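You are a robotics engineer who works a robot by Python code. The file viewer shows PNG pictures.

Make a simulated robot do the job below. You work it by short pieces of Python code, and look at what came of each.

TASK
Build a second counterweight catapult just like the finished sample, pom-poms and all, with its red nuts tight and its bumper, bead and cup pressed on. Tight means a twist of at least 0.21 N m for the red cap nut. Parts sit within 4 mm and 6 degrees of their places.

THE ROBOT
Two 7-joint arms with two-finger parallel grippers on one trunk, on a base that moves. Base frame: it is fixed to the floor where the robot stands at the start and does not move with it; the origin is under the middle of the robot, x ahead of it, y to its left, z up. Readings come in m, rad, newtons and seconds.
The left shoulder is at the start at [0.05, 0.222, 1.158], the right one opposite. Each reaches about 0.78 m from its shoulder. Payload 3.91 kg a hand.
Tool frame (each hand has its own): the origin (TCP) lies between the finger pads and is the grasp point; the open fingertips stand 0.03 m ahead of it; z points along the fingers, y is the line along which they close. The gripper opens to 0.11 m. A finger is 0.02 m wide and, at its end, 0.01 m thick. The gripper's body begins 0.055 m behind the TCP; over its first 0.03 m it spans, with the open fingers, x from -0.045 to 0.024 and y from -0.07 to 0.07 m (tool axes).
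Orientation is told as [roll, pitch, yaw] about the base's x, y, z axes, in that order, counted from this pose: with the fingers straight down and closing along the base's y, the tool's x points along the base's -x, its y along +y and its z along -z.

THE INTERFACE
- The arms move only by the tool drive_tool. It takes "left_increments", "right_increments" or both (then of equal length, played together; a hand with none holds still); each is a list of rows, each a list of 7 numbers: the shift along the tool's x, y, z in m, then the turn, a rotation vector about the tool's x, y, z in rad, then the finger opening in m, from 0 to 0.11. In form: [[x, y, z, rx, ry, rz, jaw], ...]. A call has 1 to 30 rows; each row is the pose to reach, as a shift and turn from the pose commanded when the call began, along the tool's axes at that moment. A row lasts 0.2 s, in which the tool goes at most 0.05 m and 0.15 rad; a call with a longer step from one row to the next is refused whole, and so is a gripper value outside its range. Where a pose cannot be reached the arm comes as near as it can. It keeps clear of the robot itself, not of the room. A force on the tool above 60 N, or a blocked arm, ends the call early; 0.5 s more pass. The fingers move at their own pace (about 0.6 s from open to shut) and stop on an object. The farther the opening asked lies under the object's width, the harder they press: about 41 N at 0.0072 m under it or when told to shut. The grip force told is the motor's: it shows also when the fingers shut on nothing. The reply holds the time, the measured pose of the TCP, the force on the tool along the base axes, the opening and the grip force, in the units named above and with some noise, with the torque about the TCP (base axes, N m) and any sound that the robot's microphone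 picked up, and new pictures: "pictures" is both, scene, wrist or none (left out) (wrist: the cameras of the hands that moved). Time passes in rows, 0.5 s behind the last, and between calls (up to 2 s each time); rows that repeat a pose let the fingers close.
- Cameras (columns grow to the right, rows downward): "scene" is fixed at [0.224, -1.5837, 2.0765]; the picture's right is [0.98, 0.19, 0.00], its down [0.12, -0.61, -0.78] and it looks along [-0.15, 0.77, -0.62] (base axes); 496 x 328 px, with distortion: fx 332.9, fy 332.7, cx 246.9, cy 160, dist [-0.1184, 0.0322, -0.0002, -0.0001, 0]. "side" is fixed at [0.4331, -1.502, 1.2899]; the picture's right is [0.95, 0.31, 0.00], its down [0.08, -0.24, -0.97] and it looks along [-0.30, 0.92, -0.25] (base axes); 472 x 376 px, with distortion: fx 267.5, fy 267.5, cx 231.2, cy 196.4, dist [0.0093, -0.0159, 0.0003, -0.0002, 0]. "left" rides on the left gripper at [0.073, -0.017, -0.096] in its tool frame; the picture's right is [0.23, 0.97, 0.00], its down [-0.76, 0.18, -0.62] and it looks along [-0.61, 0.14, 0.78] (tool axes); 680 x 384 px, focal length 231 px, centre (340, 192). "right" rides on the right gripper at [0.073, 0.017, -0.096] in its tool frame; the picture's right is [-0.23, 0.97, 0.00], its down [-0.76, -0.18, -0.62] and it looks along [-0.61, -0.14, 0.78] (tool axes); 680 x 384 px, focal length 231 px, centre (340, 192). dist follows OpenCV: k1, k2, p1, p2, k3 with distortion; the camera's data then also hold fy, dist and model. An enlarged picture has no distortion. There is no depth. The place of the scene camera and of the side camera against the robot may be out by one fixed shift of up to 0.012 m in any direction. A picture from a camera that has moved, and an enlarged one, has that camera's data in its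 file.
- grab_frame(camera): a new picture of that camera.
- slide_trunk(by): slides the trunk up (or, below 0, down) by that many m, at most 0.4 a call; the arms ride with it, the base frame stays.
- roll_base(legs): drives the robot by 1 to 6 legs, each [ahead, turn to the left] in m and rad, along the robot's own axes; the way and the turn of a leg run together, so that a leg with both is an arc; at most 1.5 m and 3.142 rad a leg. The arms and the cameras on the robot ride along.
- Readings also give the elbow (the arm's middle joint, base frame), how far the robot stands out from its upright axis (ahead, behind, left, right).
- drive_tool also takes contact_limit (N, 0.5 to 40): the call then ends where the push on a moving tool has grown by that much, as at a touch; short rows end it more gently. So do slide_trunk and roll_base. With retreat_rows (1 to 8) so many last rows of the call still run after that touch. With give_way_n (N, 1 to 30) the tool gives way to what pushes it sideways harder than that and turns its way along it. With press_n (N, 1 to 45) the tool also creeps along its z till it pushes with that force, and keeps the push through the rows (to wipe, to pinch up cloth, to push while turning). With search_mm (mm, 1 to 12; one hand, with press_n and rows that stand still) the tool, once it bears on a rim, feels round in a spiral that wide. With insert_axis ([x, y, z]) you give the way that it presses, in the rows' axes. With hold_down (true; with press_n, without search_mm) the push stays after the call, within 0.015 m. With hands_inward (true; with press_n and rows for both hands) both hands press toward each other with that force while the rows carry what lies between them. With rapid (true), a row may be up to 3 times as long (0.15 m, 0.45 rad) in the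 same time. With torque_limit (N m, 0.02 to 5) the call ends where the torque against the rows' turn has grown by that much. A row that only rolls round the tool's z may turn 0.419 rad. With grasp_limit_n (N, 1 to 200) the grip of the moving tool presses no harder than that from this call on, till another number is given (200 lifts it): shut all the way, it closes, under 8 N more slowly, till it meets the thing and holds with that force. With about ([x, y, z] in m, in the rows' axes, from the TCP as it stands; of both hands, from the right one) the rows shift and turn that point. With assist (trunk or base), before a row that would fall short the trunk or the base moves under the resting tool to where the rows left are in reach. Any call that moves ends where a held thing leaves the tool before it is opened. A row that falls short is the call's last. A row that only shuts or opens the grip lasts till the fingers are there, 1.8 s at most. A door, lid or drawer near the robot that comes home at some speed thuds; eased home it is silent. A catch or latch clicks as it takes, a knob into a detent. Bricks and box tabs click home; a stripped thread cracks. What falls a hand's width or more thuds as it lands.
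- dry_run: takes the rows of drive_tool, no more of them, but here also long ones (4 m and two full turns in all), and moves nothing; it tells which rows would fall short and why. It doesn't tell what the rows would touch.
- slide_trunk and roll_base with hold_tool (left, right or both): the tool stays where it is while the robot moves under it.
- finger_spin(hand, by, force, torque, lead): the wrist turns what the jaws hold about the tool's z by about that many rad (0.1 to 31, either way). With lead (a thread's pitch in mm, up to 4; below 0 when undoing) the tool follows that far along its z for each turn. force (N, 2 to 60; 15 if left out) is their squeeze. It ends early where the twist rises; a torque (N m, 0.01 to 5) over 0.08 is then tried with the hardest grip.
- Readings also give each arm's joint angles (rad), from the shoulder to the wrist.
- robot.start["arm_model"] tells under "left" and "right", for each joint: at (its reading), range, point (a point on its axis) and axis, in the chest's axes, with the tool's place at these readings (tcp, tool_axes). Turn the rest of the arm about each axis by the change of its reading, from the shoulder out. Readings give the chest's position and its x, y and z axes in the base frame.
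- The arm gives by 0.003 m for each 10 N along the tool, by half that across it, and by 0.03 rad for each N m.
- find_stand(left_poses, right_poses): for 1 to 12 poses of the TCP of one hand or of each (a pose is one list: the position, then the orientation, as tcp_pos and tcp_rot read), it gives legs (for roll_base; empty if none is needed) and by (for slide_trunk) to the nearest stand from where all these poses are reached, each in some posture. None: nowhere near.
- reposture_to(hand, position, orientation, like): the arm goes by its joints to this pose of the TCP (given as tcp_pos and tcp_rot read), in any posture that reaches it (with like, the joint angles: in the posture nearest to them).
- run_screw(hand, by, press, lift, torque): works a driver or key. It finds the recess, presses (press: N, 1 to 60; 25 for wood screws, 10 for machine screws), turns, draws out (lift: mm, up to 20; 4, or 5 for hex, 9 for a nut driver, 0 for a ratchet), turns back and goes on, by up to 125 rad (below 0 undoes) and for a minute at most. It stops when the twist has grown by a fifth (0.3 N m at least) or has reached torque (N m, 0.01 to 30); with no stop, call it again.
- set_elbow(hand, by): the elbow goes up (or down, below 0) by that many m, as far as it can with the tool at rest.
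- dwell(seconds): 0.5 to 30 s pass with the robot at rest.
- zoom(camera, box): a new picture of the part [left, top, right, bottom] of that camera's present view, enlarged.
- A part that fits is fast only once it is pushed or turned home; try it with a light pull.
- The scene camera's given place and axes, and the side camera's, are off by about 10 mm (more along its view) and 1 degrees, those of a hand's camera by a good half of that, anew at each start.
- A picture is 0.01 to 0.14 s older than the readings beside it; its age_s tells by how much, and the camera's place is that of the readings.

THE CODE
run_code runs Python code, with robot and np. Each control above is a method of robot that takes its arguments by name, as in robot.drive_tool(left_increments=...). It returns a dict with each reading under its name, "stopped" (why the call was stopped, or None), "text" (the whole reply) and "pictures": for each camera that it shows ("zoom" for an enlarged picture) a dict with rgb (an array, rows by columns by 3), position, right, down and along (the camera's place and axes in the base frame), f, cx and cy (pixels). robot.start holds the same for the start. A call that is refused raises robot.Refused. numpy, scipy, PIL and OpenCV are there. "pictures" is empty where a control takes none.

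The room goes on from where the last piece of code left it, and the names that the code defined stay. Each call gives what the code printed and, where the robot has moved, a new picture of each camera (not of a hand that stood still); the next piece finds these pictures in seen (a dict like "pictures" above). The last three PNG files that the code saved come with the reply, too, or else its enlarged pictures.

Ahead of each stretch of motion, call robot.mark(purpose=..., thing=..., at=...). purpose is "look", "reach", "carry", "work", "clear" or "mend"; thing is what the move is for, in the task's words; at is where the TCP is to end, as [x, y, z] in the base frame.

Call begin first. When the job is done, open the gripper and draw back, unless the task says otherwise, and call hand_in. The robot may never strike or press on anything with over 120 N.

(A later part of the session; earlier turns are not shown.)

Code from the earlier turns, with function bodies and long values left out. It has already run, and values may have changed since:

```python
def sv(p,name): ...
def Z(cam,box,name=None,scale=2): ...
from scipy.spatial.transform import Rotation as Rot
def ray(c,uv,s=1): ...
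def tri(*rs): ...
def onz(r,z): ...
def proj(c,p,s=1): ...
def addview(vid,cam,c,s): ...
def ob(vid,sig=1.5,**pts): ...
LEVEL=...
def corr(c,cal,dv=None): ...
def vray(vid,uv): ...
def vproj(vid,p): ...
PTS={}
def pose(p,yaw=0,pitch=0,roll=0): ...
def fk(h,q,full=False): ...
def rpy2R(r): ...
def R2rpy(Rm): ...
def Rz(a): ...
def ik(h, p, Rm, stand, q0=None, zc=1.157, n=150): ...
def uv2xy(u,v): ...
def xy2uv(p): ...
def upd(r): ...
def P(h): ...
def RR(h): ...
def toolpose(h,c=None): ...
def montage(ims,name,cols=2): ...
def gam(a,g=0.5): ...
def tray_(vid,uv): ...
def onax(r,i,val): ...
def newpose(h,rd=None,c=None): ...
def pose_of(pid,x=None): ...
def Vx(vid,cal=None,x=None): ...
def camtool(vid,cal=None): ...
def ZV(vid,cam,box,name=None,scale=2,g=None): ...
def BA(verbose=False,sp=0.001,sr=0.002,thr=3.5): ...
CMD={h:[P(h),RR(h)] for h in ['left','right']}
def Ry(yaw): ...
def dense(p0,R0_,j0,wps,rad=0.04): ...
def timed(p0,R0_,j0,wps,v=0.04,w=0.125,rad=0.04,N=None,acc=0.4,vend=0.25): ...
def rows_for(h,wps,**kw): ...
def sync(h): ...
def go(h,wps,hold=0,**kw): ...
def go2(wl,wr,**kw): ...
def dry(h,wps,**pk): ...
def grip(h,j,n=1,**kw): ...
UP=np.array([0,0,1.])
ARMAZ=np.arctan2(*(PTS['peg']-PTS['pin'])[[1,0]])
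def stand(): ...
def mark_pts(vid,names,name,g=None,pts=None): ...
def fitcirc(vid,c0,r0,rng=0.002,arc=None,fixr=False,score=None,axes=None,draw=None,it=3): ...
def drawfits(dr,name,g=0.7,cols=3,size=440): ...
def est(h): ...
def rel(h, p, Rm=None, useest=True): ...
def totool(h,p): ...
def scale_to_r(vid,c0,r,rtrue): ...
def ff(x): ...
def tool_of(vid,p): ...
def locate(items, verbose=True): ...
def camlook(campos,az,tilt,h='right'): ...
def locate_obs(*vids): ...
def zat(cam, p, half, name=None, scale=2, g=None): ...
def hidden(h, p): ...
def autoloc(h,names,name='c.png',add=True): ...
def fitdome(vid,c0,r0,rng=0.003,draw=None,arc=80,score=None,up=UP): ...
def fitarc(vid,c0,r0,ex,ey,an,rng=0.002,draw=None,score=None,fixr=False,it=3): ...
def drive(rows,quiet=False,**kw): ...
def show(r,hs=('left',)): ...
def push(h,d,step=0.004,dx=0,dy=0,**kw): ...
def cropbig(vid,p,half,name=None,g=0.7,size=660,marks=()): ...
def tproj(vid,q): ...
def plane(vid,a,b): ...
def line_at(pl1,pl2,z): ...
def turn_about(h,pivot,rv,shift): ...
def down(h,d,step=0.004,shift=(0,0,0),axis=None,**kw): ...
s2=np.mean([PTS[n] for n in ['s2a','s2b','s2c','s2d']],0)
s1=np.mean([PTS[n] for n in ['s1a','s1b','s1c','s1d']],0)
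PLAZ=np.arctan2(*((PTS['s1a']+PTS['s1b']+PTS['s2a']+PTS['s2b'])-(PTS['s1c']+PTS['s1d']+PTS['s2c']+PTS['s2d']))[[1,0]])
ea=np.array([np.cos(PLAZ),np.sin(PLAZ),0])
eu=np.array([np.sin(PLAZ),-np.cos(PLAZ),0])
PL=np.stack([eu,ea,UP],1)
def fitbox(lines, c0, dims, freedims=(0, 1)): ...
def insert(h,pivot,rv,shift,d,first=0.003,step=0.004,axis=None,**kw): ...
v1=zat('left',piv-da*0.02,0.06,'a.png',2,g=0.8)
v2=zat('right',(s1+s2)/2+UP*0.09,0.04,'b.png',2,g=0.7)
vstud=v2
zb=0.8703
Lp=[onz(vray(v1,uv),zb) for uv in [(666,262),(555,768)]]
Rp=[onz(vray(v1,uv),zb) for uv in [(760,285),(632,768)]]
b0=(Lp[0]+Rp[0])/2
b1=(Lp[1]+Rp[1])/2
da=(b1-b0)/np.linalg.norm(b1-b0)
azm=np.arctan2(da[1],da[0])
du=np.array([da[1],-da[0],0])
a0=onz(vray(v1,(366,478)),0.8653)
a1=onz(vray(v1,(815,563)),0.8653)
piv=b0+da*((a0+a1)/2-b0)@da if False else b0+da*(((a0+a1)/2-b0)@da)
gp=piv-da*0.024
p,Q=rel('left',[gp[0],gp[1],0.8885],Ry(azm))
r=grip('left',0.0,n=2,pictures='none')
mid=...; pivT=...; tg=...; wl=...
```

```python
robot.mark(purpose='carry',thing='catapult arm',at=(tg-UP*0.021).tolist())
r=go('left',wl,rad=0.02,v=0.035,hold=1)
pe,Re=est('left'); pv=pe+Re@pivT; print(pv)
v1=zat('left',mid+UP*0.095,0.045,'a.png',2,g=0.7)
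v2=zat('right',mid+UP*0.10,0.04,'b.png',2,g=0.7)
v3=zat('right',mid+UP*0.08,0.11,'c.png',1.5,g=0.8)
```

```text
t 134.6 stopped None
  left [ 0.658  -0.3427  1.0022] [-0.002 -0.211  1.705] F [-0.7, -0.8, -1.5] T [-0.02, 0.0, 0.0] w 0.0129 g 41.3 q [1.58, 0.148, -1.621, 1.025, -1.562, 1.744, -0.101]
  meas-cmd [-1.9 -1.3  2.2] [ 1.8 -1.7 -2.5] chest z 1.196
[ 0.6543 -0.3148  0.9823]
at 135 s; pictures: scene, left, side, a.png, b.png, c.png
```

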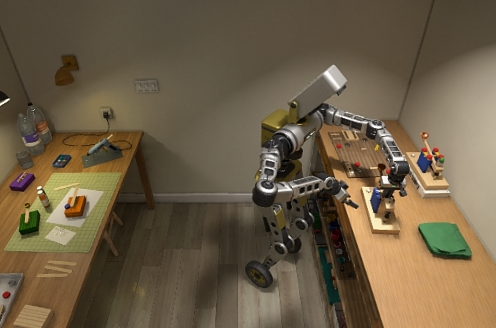

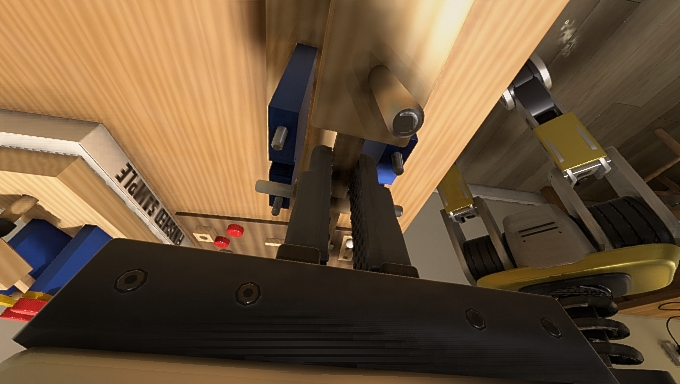

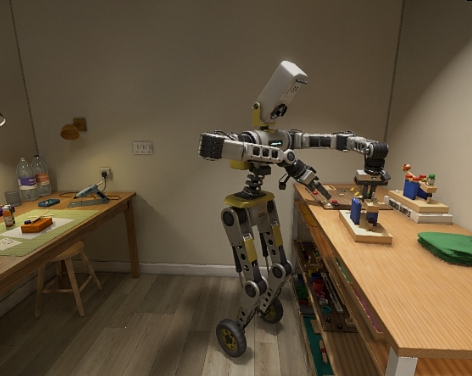

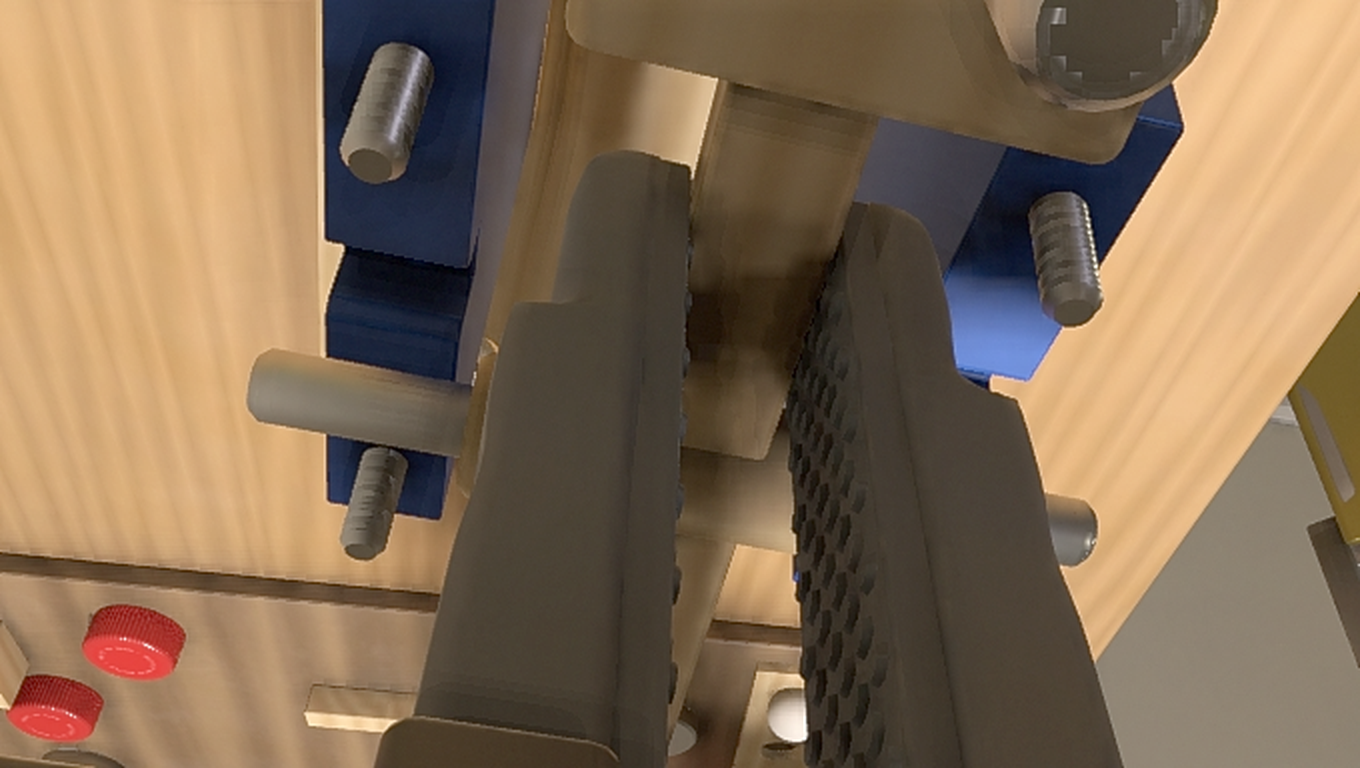

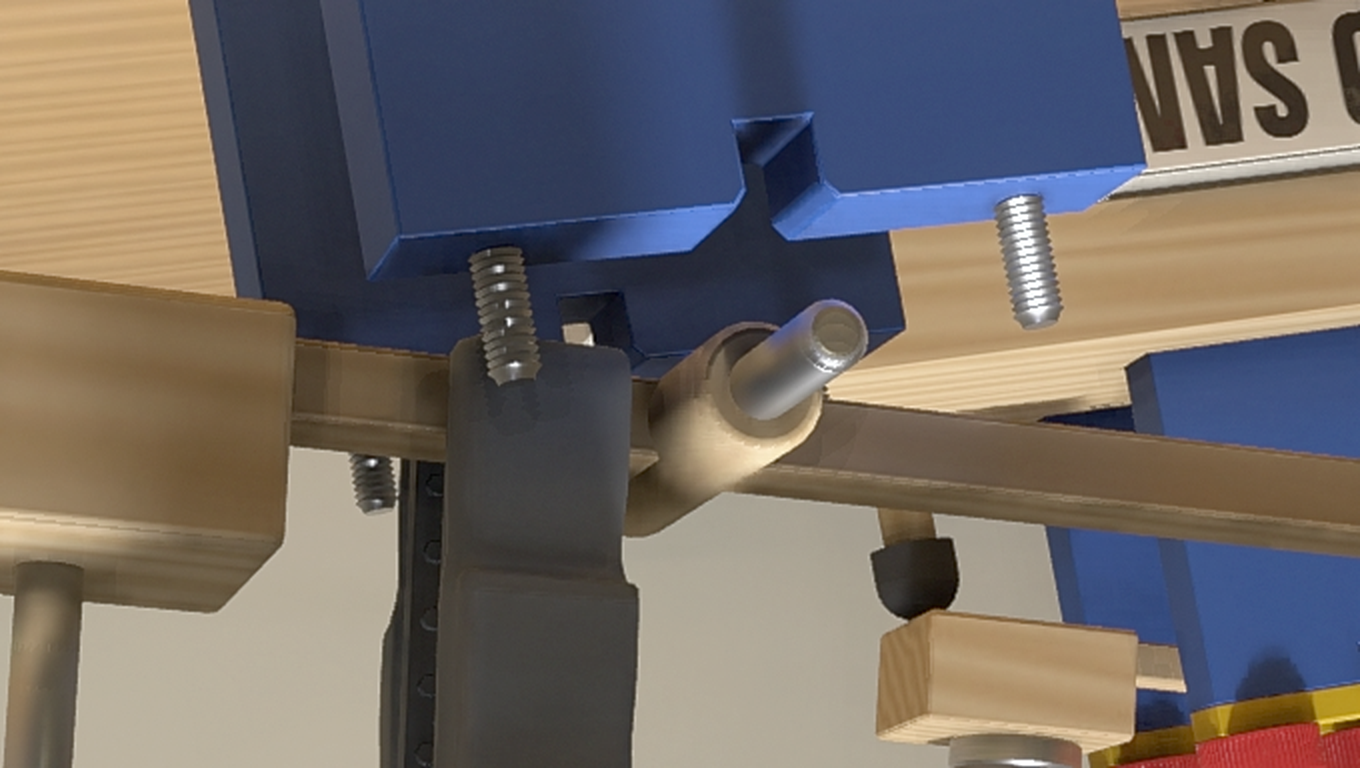

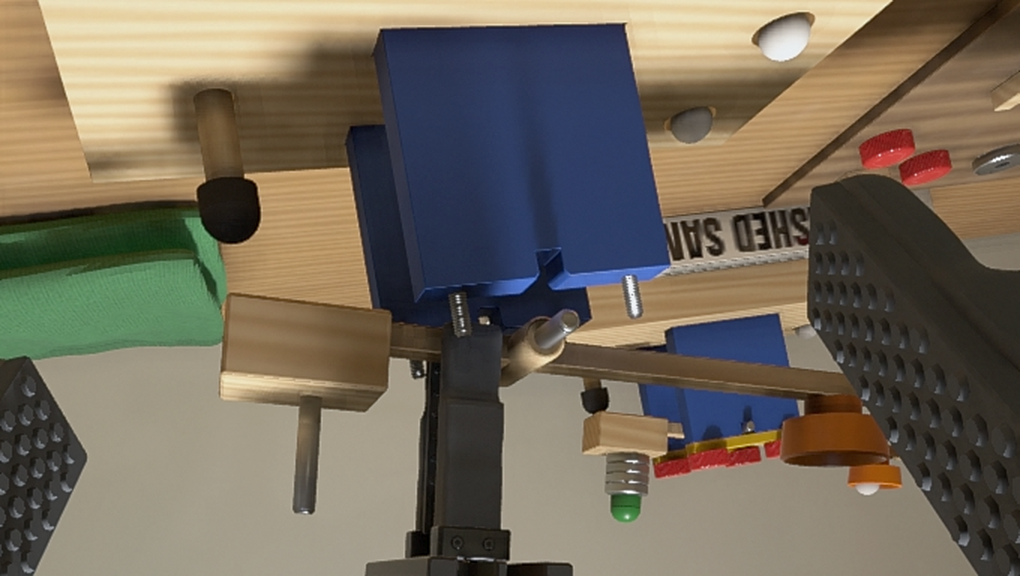

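```python
ob(v1,sig=2,m2a=(369,165),m2b=(362,549),m1a=(1075,311)); ob(v1,sig=3,n2=(129,660))
ob(v2,sig=2,m1a=(516,378),m1b=(1038,321),m2a=(377,507)); ob(v3,sig=2,s1d=(380,29),s1a=(628,23),c3=(91,179),t2=(765,203))
LEVEL['mstud']=['m1a','m1b','m2a','m2b']
for n,s_,sg in [('m1a',s1,-1),('m1b',s1,1),('m2a',s2,-1),('m2b',s2,1)]: PTS[n]=s_+ea*0.032*sg+UP*0.1037
BA(False,thr=5)
def pl(p): return ((np.array(p)-mid)@PL*1e3).round(1)
s2=np.mean([PTS[n] for n in ['s2a','s2b','s2c','s2d']],0); s1=np.mean([PTS[n] for n in ['s1a','s1b','s1c','s1d']],0); mid=(s1+s2)/2
for n in LEVEL['mstud']: print(n,PTS[n],pl(PTS[n]))
e=tri(vray(v1,(1090,537)),vray(v2,(836,334))); print('axle end',pl(e[0]),e[1]); print('far end',pl(onz(vray(v1,(251,384)),e[0][2])))
pe,Re=est('left'); print('pivot',pl(pe+Re@pivT),R2rpy(Re),PLAZ)
```

```text
scene [ 0.0071 -0.0002 -0.0026  0.0077 -0.0102 -0.0113 -0.0015] sd [0.0023 0.0019 0.0042 0.0009 0.0012 0.001  0.0026]
side [ 0.003  -0.0008 -0.0232 -0.0159  0.005   0.0087  0.0001] sd [0.0016 0.0012 0.003  0.0008 0.0012 0.001  0.0027]
left [-0.0015 -0.0033  0.0079  0.0029  0.007  -0.0029  0.001 ] sd [0.0002 0.0002 0.0004 0.0011 0.0009 0.0008 0.0014]
right [ 0.0018 -0.0018  0.0153  0.0023 -0.0003 -0.0001  0.0012] sd [0.0002 0.0002 0.0003 0.0011 0.0011 0.0009 0.0014]
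 big b2 n1 [ 5.  -1.4]
 big v74 s1d [2.6 6.6]
 big fR1 finger [ 0.6 -5.8]
rms 1.4509322860391776
m1a [ 0.6269 -0.3504  0.98  ] [-34.1 -32.4 104.5]
m1b [ 0.6189 -0.2868  0.98  ] [-33.4  31.8 104.4]
m2a [ 0.6944 -0.3413  0.9799] [ 34.  -32.5 104.4]
m2b [ 0.6854 -0.2784  0.98  ] [ 33.7  31.1 104.5]
axle end [-49.7  -1.  107.3] [0.0001, 0.0001]
far end [ 45.1  -1.5 107.3]
pivot [ -2.4  -0.8 106.3] [-0.0014 -0.2109  1.7049] 1.7070866575570043
at 135 s; pictures: none, as the robot has not moved
```

```python
p=CMD['left'][0]+PL@np.array([0.0020,0.0004,-0.0065])
r=go('left',[(p,None)],v=0.005,pictures='none')
v1=zat('left',mid+UP*0.095,0.045,'a.png',2,g=0.6)
v2=zat('right',mid+UP*0.10,0.04,'b.png',2,g=0.7)
print({n:vproj(v1,PTS[n]).round() for n in LEVEL['mstud']})
```

```text
t 135.7 stopped None
  left [ 0.6593 -0.3411  0.9947] [-0.001 -0.21   1.706] F [-0.1, -1.1, -0.2] T [-0.01, 0.02, 0.03] w 0.0128 g 40.9 q [1.567, 0.152, -1.627, 1.019, -1.569, 1.73, -0.106]
  meas-cmd [-2.6 -0.3  1.2] [ 0.7 -0.9 -1.3] chest z 1.196
{'m1a': array([1083.,  321.]), 'm1b': array([869., 629.]), 'm2a': array([375., 177.]), 'm2b': array([367., 546.])}
at 136 s; pictures: scene, left, side, a.png, b.png
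```

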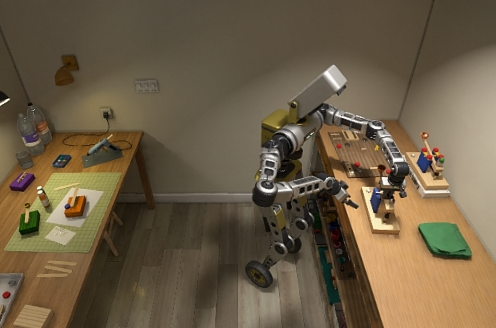

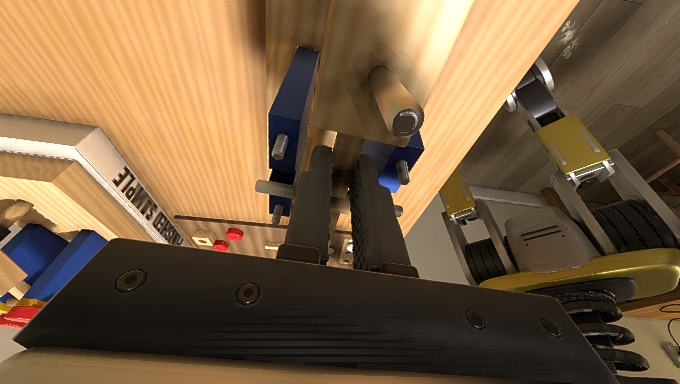

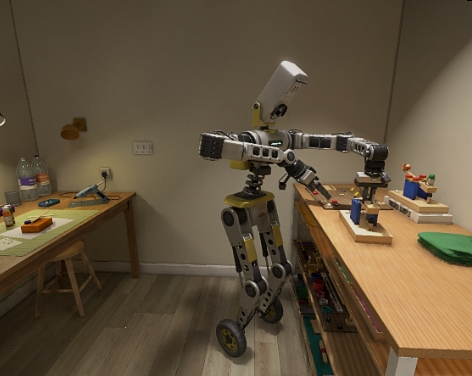

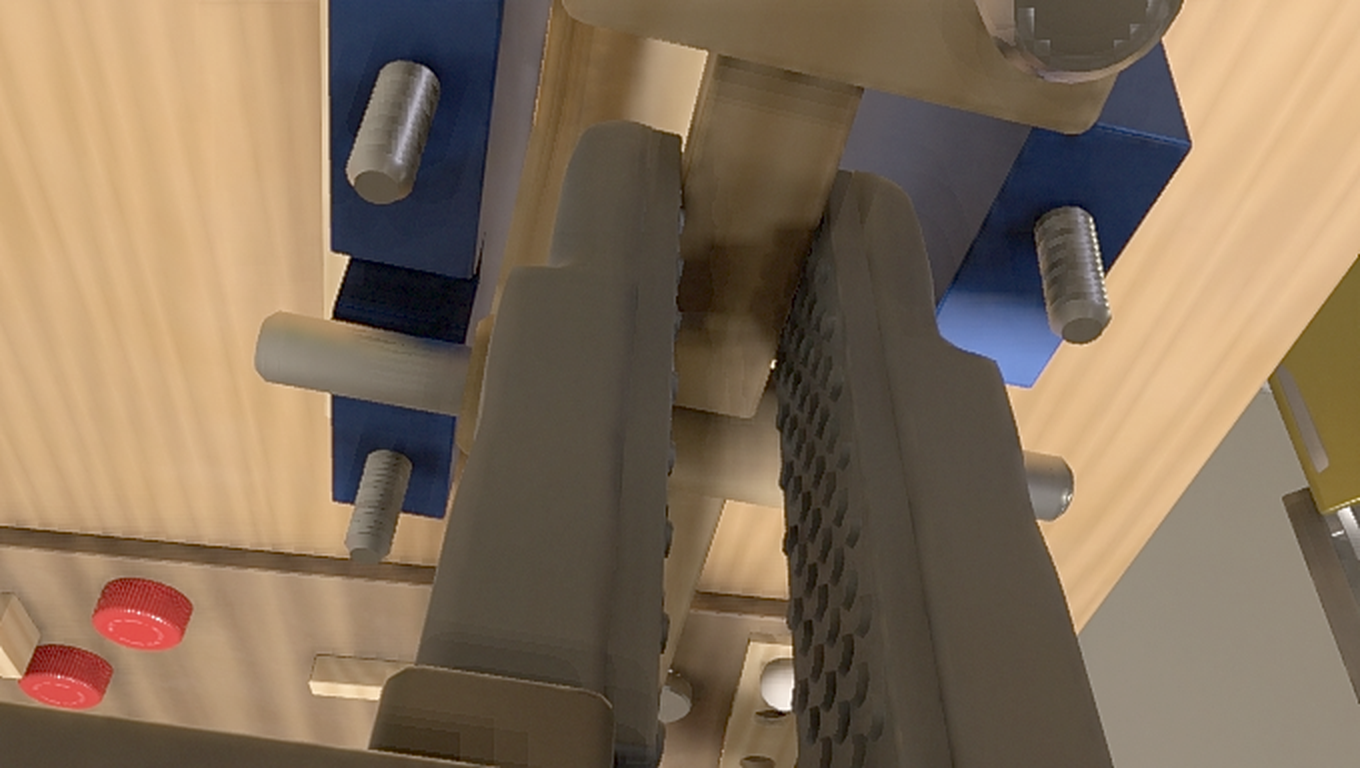

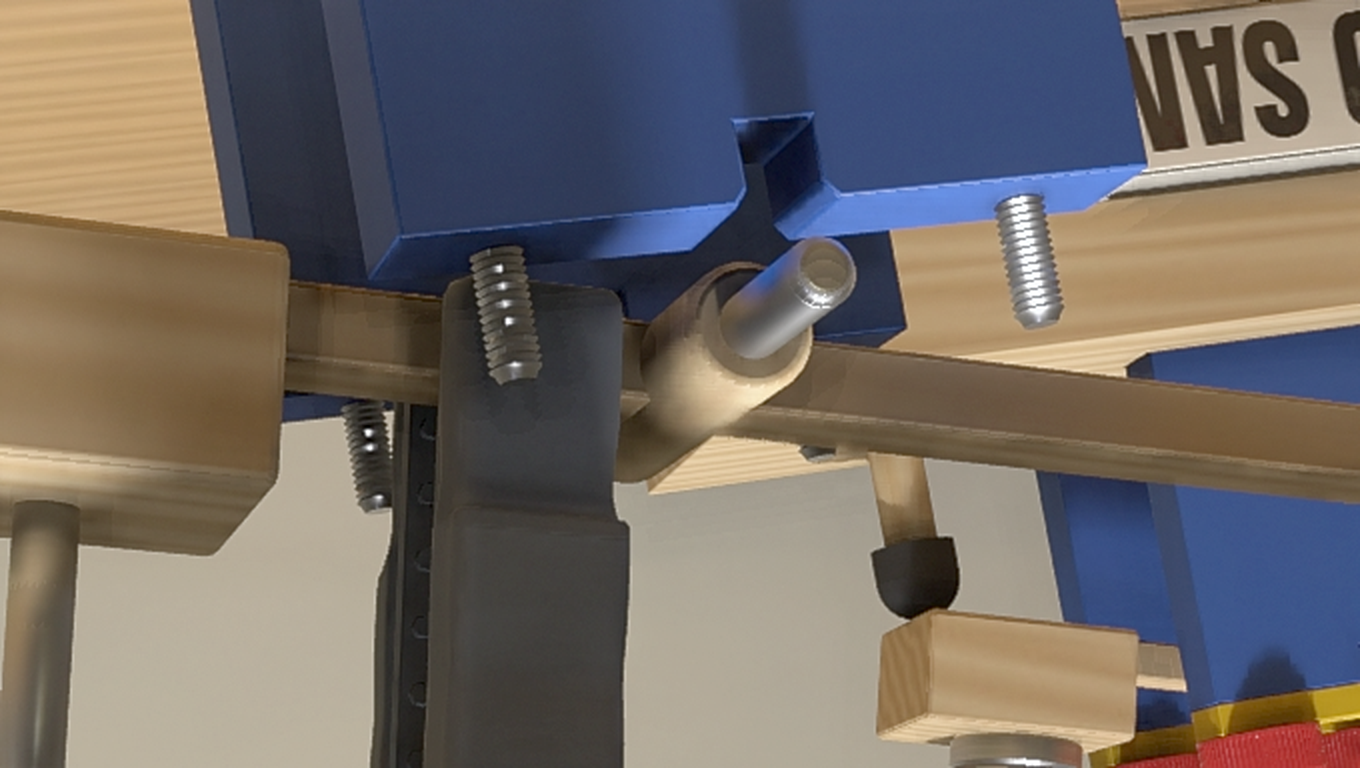

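```python
ob(v1,sig=2,m2a=(377,185),m2b=(367,553),m1a=(1083,329)); locate_obs(v1)
e=tri(vray(v1,(1066,491)),vray(v2,(826,272))); e0=pl(e[0]); e1=pl(onz(vray(v1,(258,347)),e[0][2])); print(e0,e[1],e1)
c=(e0+e1)/2; sh=np.array([0.05-c[0],-0.5-c[1],0])*1e-3; print(sh)
if np.abs(sh).max()<0.002:
    r=down('left',0.024,step=0.003,shift=PL@sh*0.8,contact_limit=5)
    v1=zat('left',mid+UP*0.085,0.045,'a.png',1.5,g=0.6)
    v3=zat('right',mid+UP*0.07-ea*0.03,0.07,'c.png',2,g=0.7)
```

```text
l52 est-read [ 0.3 -0.5 -0.5 -0.5  0.1  0.1] res px [-0.6  0.4  0.4 -1.1  0.3  0.3]
[-47.8  -0.1  99.7] [0.0004, 0.0004] [47.1 -0.4 99.7]
[ 0.0004 -0.0003  0.    ]
t 137.7 stopped stopped in row 8 (left hand): the force on the tool changed by as much as was asked; the commanded pose now lies on the row's line, as far along as the tool got
  left [ 0.6614 -0.3414  0.9803] [ 0.001 -0.21   1.706] F [-0.6, -0.7, 1.0] T [0.05, 0.04, 0.0] w 0.0128 g 41.6 q [1.543, 0.147, -1.637, 1.005, -1.581, 1.705, -0.115]
  meas-cmd [-0.8 -0.5  1.2] [ 0.4  1.  -0.9] chest z 1.1959
at 138 s; pictures: scene, left, side, a.png, c.png
```

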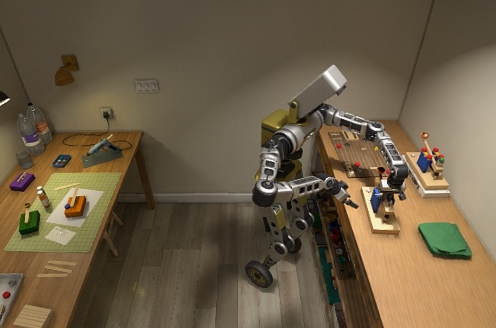

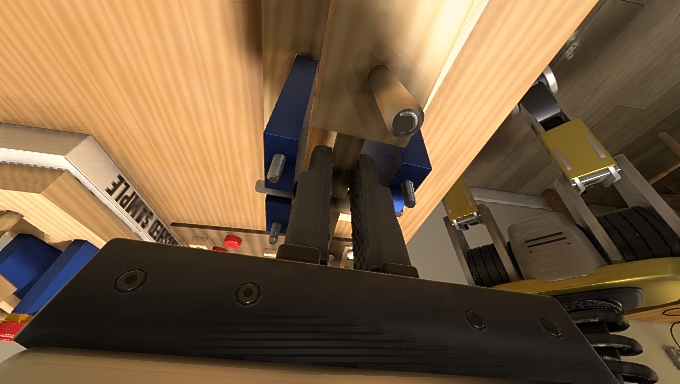

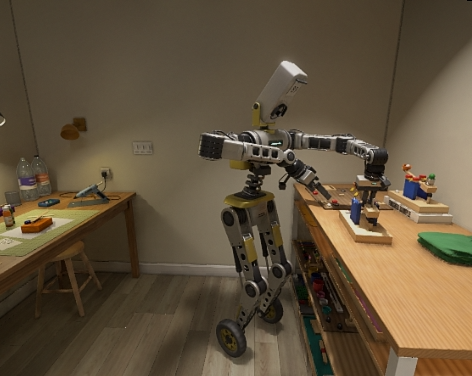

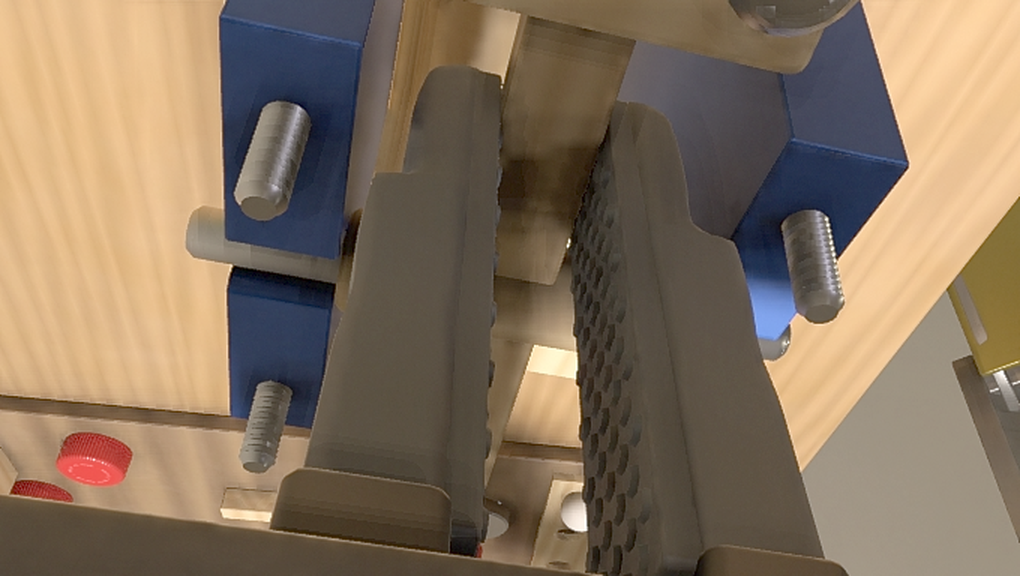

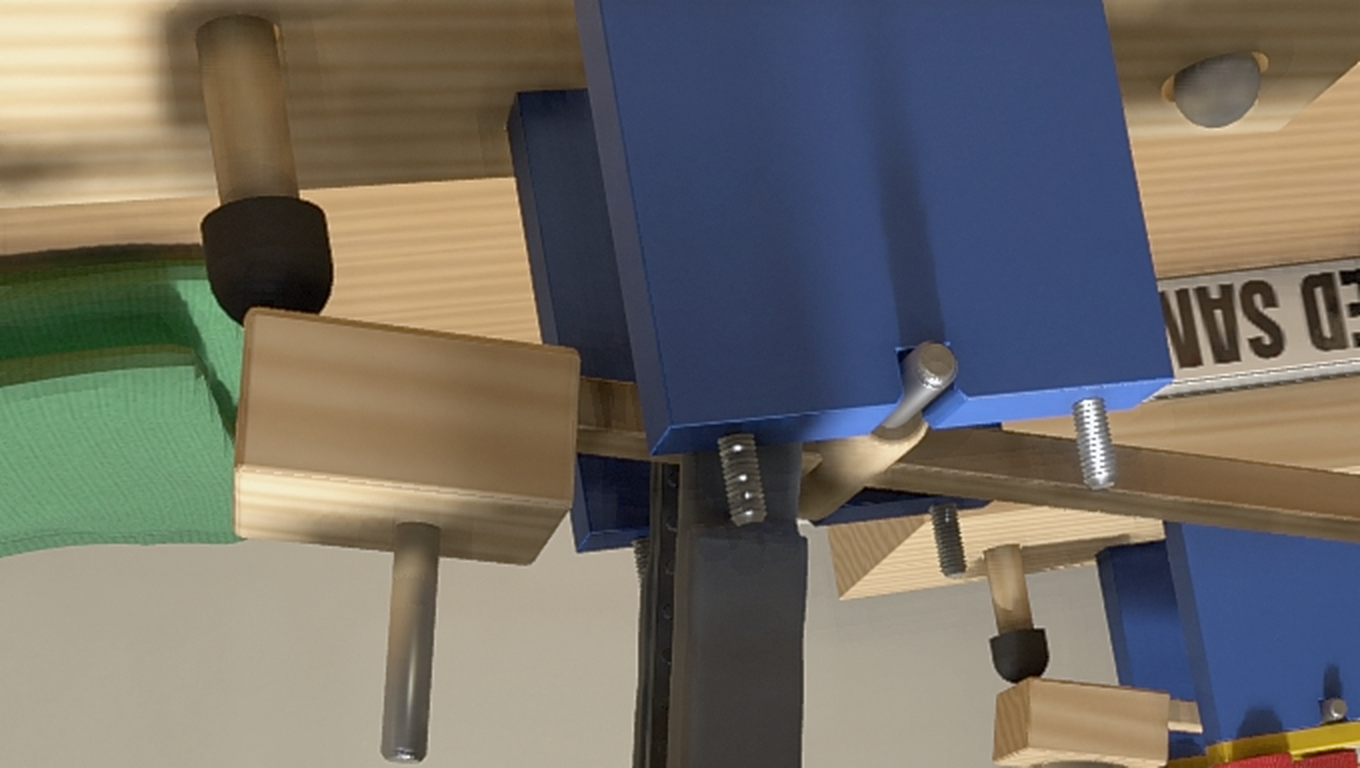

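```python
robot.mark(purpose='clear',thing='catapult arm',at=[0.663,-0.355,1.05])
r=drive({'left':[[0,0,0,0,0,0,0.021]]},pictures='none')
def strapframe(n):
    a,b=PTS[n+'1'],PTS[n+'2']; d=(b-a)*[1,1,0]; d/=np.linalg.norm(d); return (a+b)/2,d,np.arctan2(d[1],d[0])
sc,sd,saz=strapframe('yA'); print(sc,saz,np.linalg.norm(PTS['yA1']-PTS['yA2']))
gp=sc+sd*0.018; tg=np.array([gp[0],gp[1],0.925]); p0,Q0=CMD['left']
wl=[(p0-Q0[:,2]*0.06,None),([0.685,-0.29,1.10],Ry(PLAZ),0.03),([0.70,-0.08,1.10],None),(tg+UP*0.06,Ry(saz),0.032),(tg,None)]
dry('left',wl,v=0.045)
robot.mark(purpose='reach',thing='yellow strap',at=[gp[0],gp[1],0.879])
r=go('left',wl,v=0.045,rad=0.03,hold=1)
autoloc('left',['yA1','yA2','w2','w4','yB1','yB2'],name='b.png')
v3=zat('right',mid+UP*0.07,0.10,'c.png',2,g=0.7)
```

```text
t 138.3 stopped None
  left [ 0.6607 -0.3397  0.9803] [ 0.001 -0.212  1.706] F [0.3, -0.5, -0.1] T [-0.03, -0.02, 0.0] w 0.0211 g 0.1 q [1.543, 0.152, -1.637, 1.011, -1.581, 1.705, -0.113]
  meas-cmd [-1.5  1.2  1.2] [ 2.4  1.3 -0.9] chest z 1.196
[0.7036 0.2637 0.8567] 1.26505700041871 0.06396721830664105
20 rows: every row is in reach
t 142.8 stopped None
  left [0.7093 0.2804 0.9245] [0.001 0.    1.263] F [0.7, 0.0, 0.7] T [0.01, -0.02, 0.02] w 0.0314 g 0.1 q [1.297, 1.644, -1.614, 1.239, -1.445, 1.279, -1.838]
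  meas-cmd [ 0.3 -0.5 -0.5] [ 0.3  1.  -2.1] chest z 1.196
  yA1 [ 1.  -0.8  0. ] 3.72 0.003 True
  yA2 [ 1.  -1.2  0. ] 3.74 0.005 True
  w4 [ 1.1 -1.   0. ] 4.55 0.004 True
l54 est-read [-1.   0.8  0.5 -0.1 -0.7  0.3] res px [ 0.2 -0.6  0.4  1.8 -0.6 -0.7]
at 143 s; pictures: scene, left, side, b.png, c.png
```

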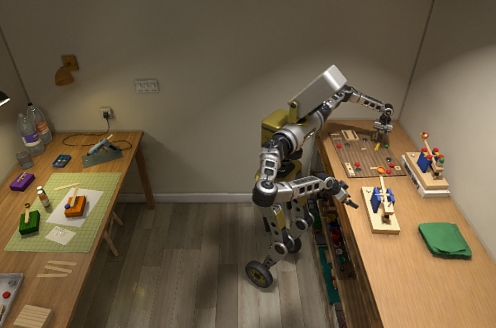

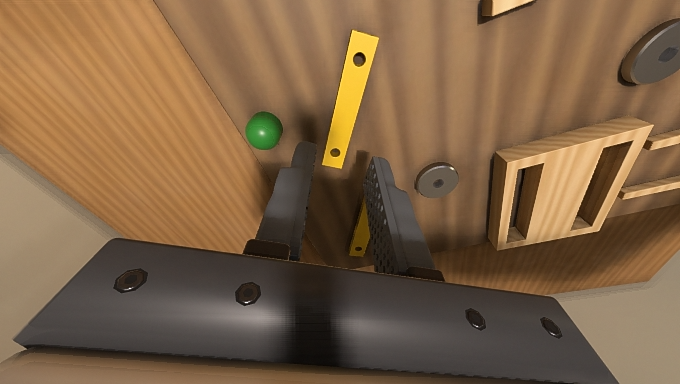

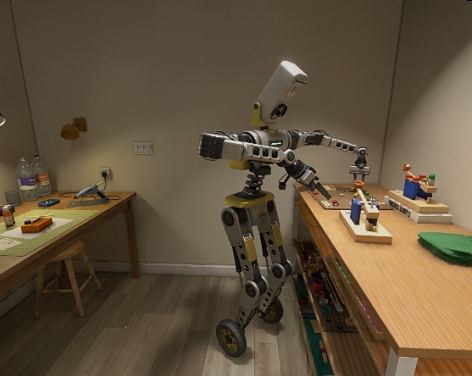

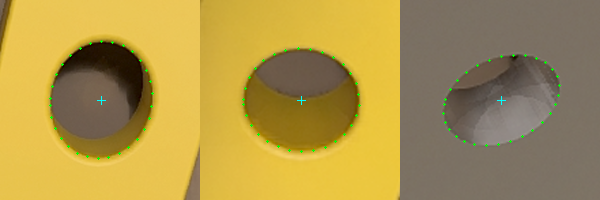

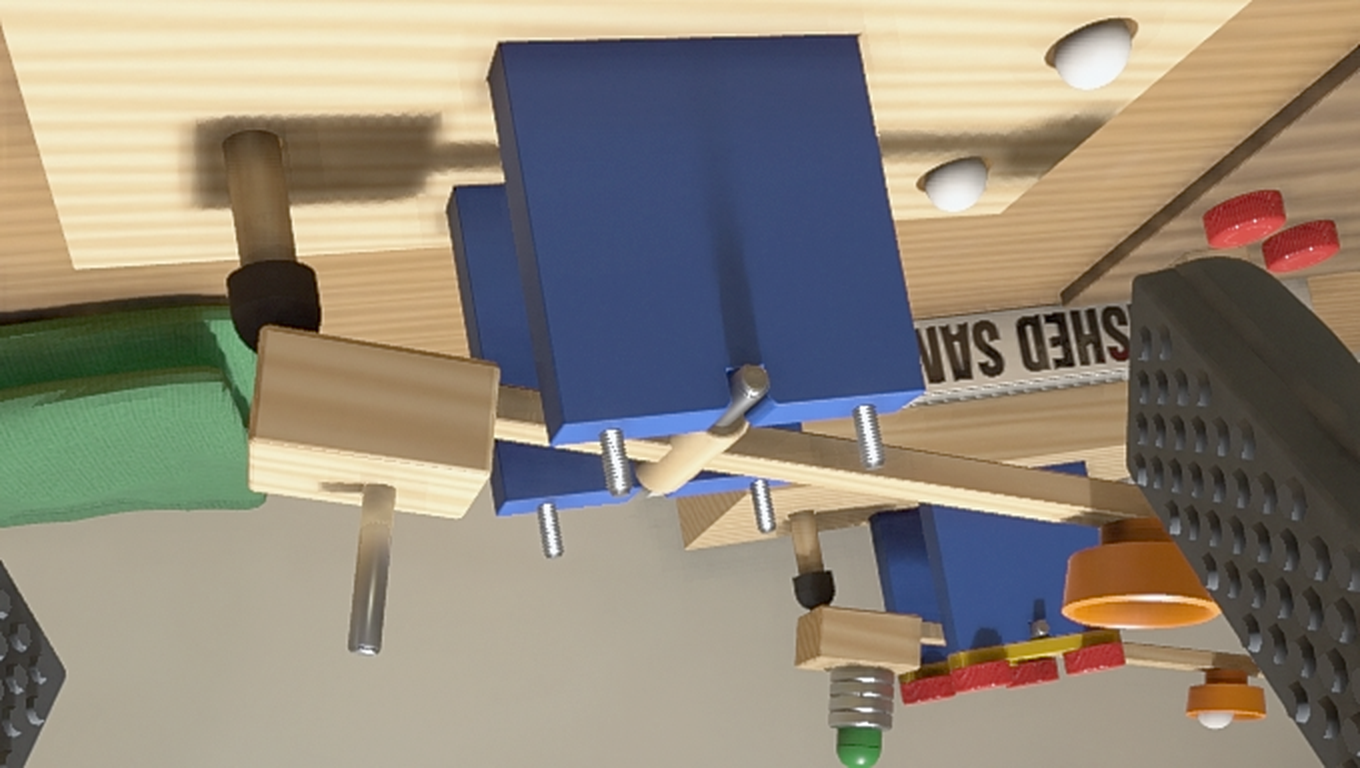

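```python
def pick_strap(n):
    sc,sd,saz=strapframe(n); gp=sc+sd*0.018
    p,Q=rel('left',[gp[0],gp[1],0.880],Ry(saz))
    r=go('left',[(p+UP*0.025,Q,0.028),(p,Q,0.027)],v=0.02,pictures='none')
    r=grip('left',0.0,grasp_limit_n=25,pictures='none')
    assert 0.013<r['left_gripper_width']<0.017
    autoloc('left',[k for k in ['w2','w4','w3','yB1','yB2'] if not k.startswith(n) and k not in GONE],name=None,add=False)
    pe,Re=est('left'); print(pe,R2rpy(Re)); out=[]; dr=[]
    for k in '12':
        v=zat('left',PTS[n+k],0.012); c0,rr,e=fitcirc(v,PTS[n+k],0.00375,rng=0.0025,draw=dr); print(k,((c0-PTS[n+k])*1e3).round(1),rr,e,totool('left',c0)); out.append(totool('left',c0))
    drawfits(dr,'c.png',size=300)
    return out
GONE=set()
hT=pick_strap('yA'); GONE|={'yA1','yA2'}
```

```text
t 144.4 stopped None
  left [0.708  0.2811 0.8802] [0.003 0.    1.261] F [1.1, -0.5, 0.4] T [-0.01, -0.02, 0.01] w 0.0272 g 0.0 q [1.21, 1.581, -1.688, 1.173, -1.368, 1.134, -1.869]
  meas-cmd [-1.7  0.4  0.2] [ 1.1  3.1 -5.8] chest z 1.196
t 145.4 stopped None
  left [0.708  0.2811 0.8802] [0.    0.    1.264] F [-0.3, -0.1, -0.3] T [-0.01, 0.02, 0.0] w 0.0152 g 22.8 q [1.208, 1.581, -1.688, 1.173, -1.368, 1.134, -1.869]
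  meas-cmd [-1.7  0.4  0.2] [ 0.2  0.2 -2.8] chest z 1.196
  w4 [-1.2  0.5  0. ] 4.59 0.023 True
l55 est-read [ 0.8  0.1 -0.5 -0.  -0.1 -0.1] res px [-0.1 -0. ]
[0.7088 0.2812 0.8797] [-0.0001  0.      1.2639]
1 [-0.1 -0.1  0. ] 0.003744555193664044 0.0017876152185315568 [ 0.0503 -0.0002  0.0231]
2 [-0.2  0.3  0. ] 0.0038750117688982995 0.03660304692640046 [-0.0141  0.      0.023 ]
at 145 s; pictures: scene, left, side, c.png
```

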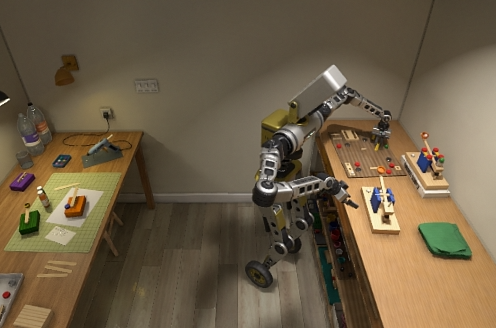

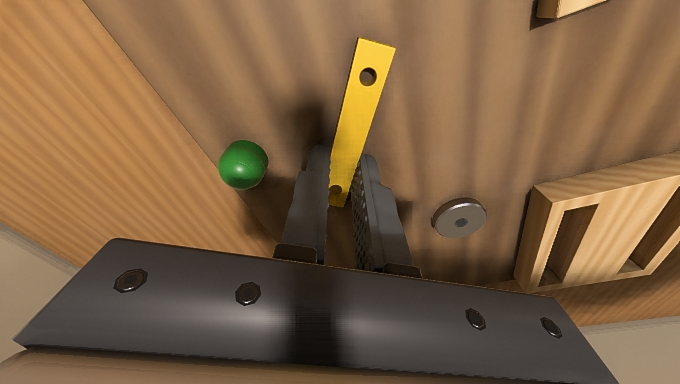

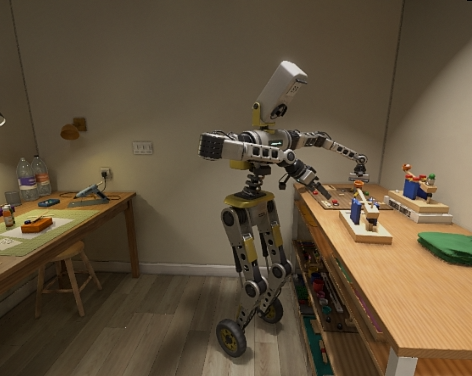

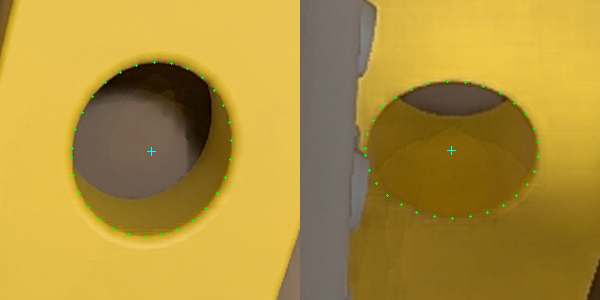

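```python
def carry_strap(a,b,hT,comp):
    d=PTS[b]-PTS[a]; az=np.arctan2(d[1],d[0]); Qn=Ry(az); cT=(hT[0]+hT[1])/2+np.array([0,0,0.0093])
    tg=(PTS[a]+PTS[b])/2+UP*0.005-Qn@cT+np.array(comp); p0=CMD['left'][0]
    wl=[(p0+UP*0.07,None),([(p0[0]+tg[0])/2,0.02,1.09],Qn),([tg[0],tg[1]+0.02,1.095],None),(tg+UP*0.02,None),(tg,None)]
    robot.mark(purpose='carry',thing='yellow strap',at=(tg-UP*0.02).tolist())
    return go('left',wl,rad=0.03,v=0.045,hold=1,vend=0.1)
r=carry_strap('m2a','m2b',hT,[0.001,0.0005,-0.001])
pe,Re=est('left')
v1=zat('left',pe+Re@hT[0],0.012,'a.png',1.5,g=0.8); print(vproj(v1,PTS['m2a']),vproj(v1,pe+Re@hT[0]))
v2=zat('right',mid+UP*0.10+eu*0.02,0.035,'b.png',2,g=0.7); print({n:vproj(v2,PTS[n]).round() for n in LEVEL['mstud']})
v3=zat('left',mid+UP*0.1-ea*0.01,0.05,'c.png',2,g=0.7); print({n:vproj(v3,PTS[n]).round() for n in LEVEL['mstud']})
```

```text
t 149.6 stopped None
  left [ 0.6883 -0.2926  1.0172] [-0.003  0.     1.711] F [0.1, -0.3, -1.1] T [-0.03, -0.03, -0.01] w 0.0152 g 23.7 q [1.527, 0.452, -1.475, 1.312, -1.632, 1.635, -0.113]
  meas-cmd [ 0.  -1.2  0.9] [ 0.4 -3.  -1.8] chest z 1.1983
[495.1528 258.2765] [509.2548 289.3094]
{'m1a': array([562., 340.]), 'm1b': array([1086.,  284.]), 'm2a': array([425., 471.]), 'm2b': array([864., 418.])}
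{'m1a': array([1035.,  290.]), 'm1b': array([774., 691.]), 'm2a': array([489., 138.]), 'm2b': array([358., 604.])}
at 150 s; pictures: scene, left, side, a.png, b.png, c.png
```

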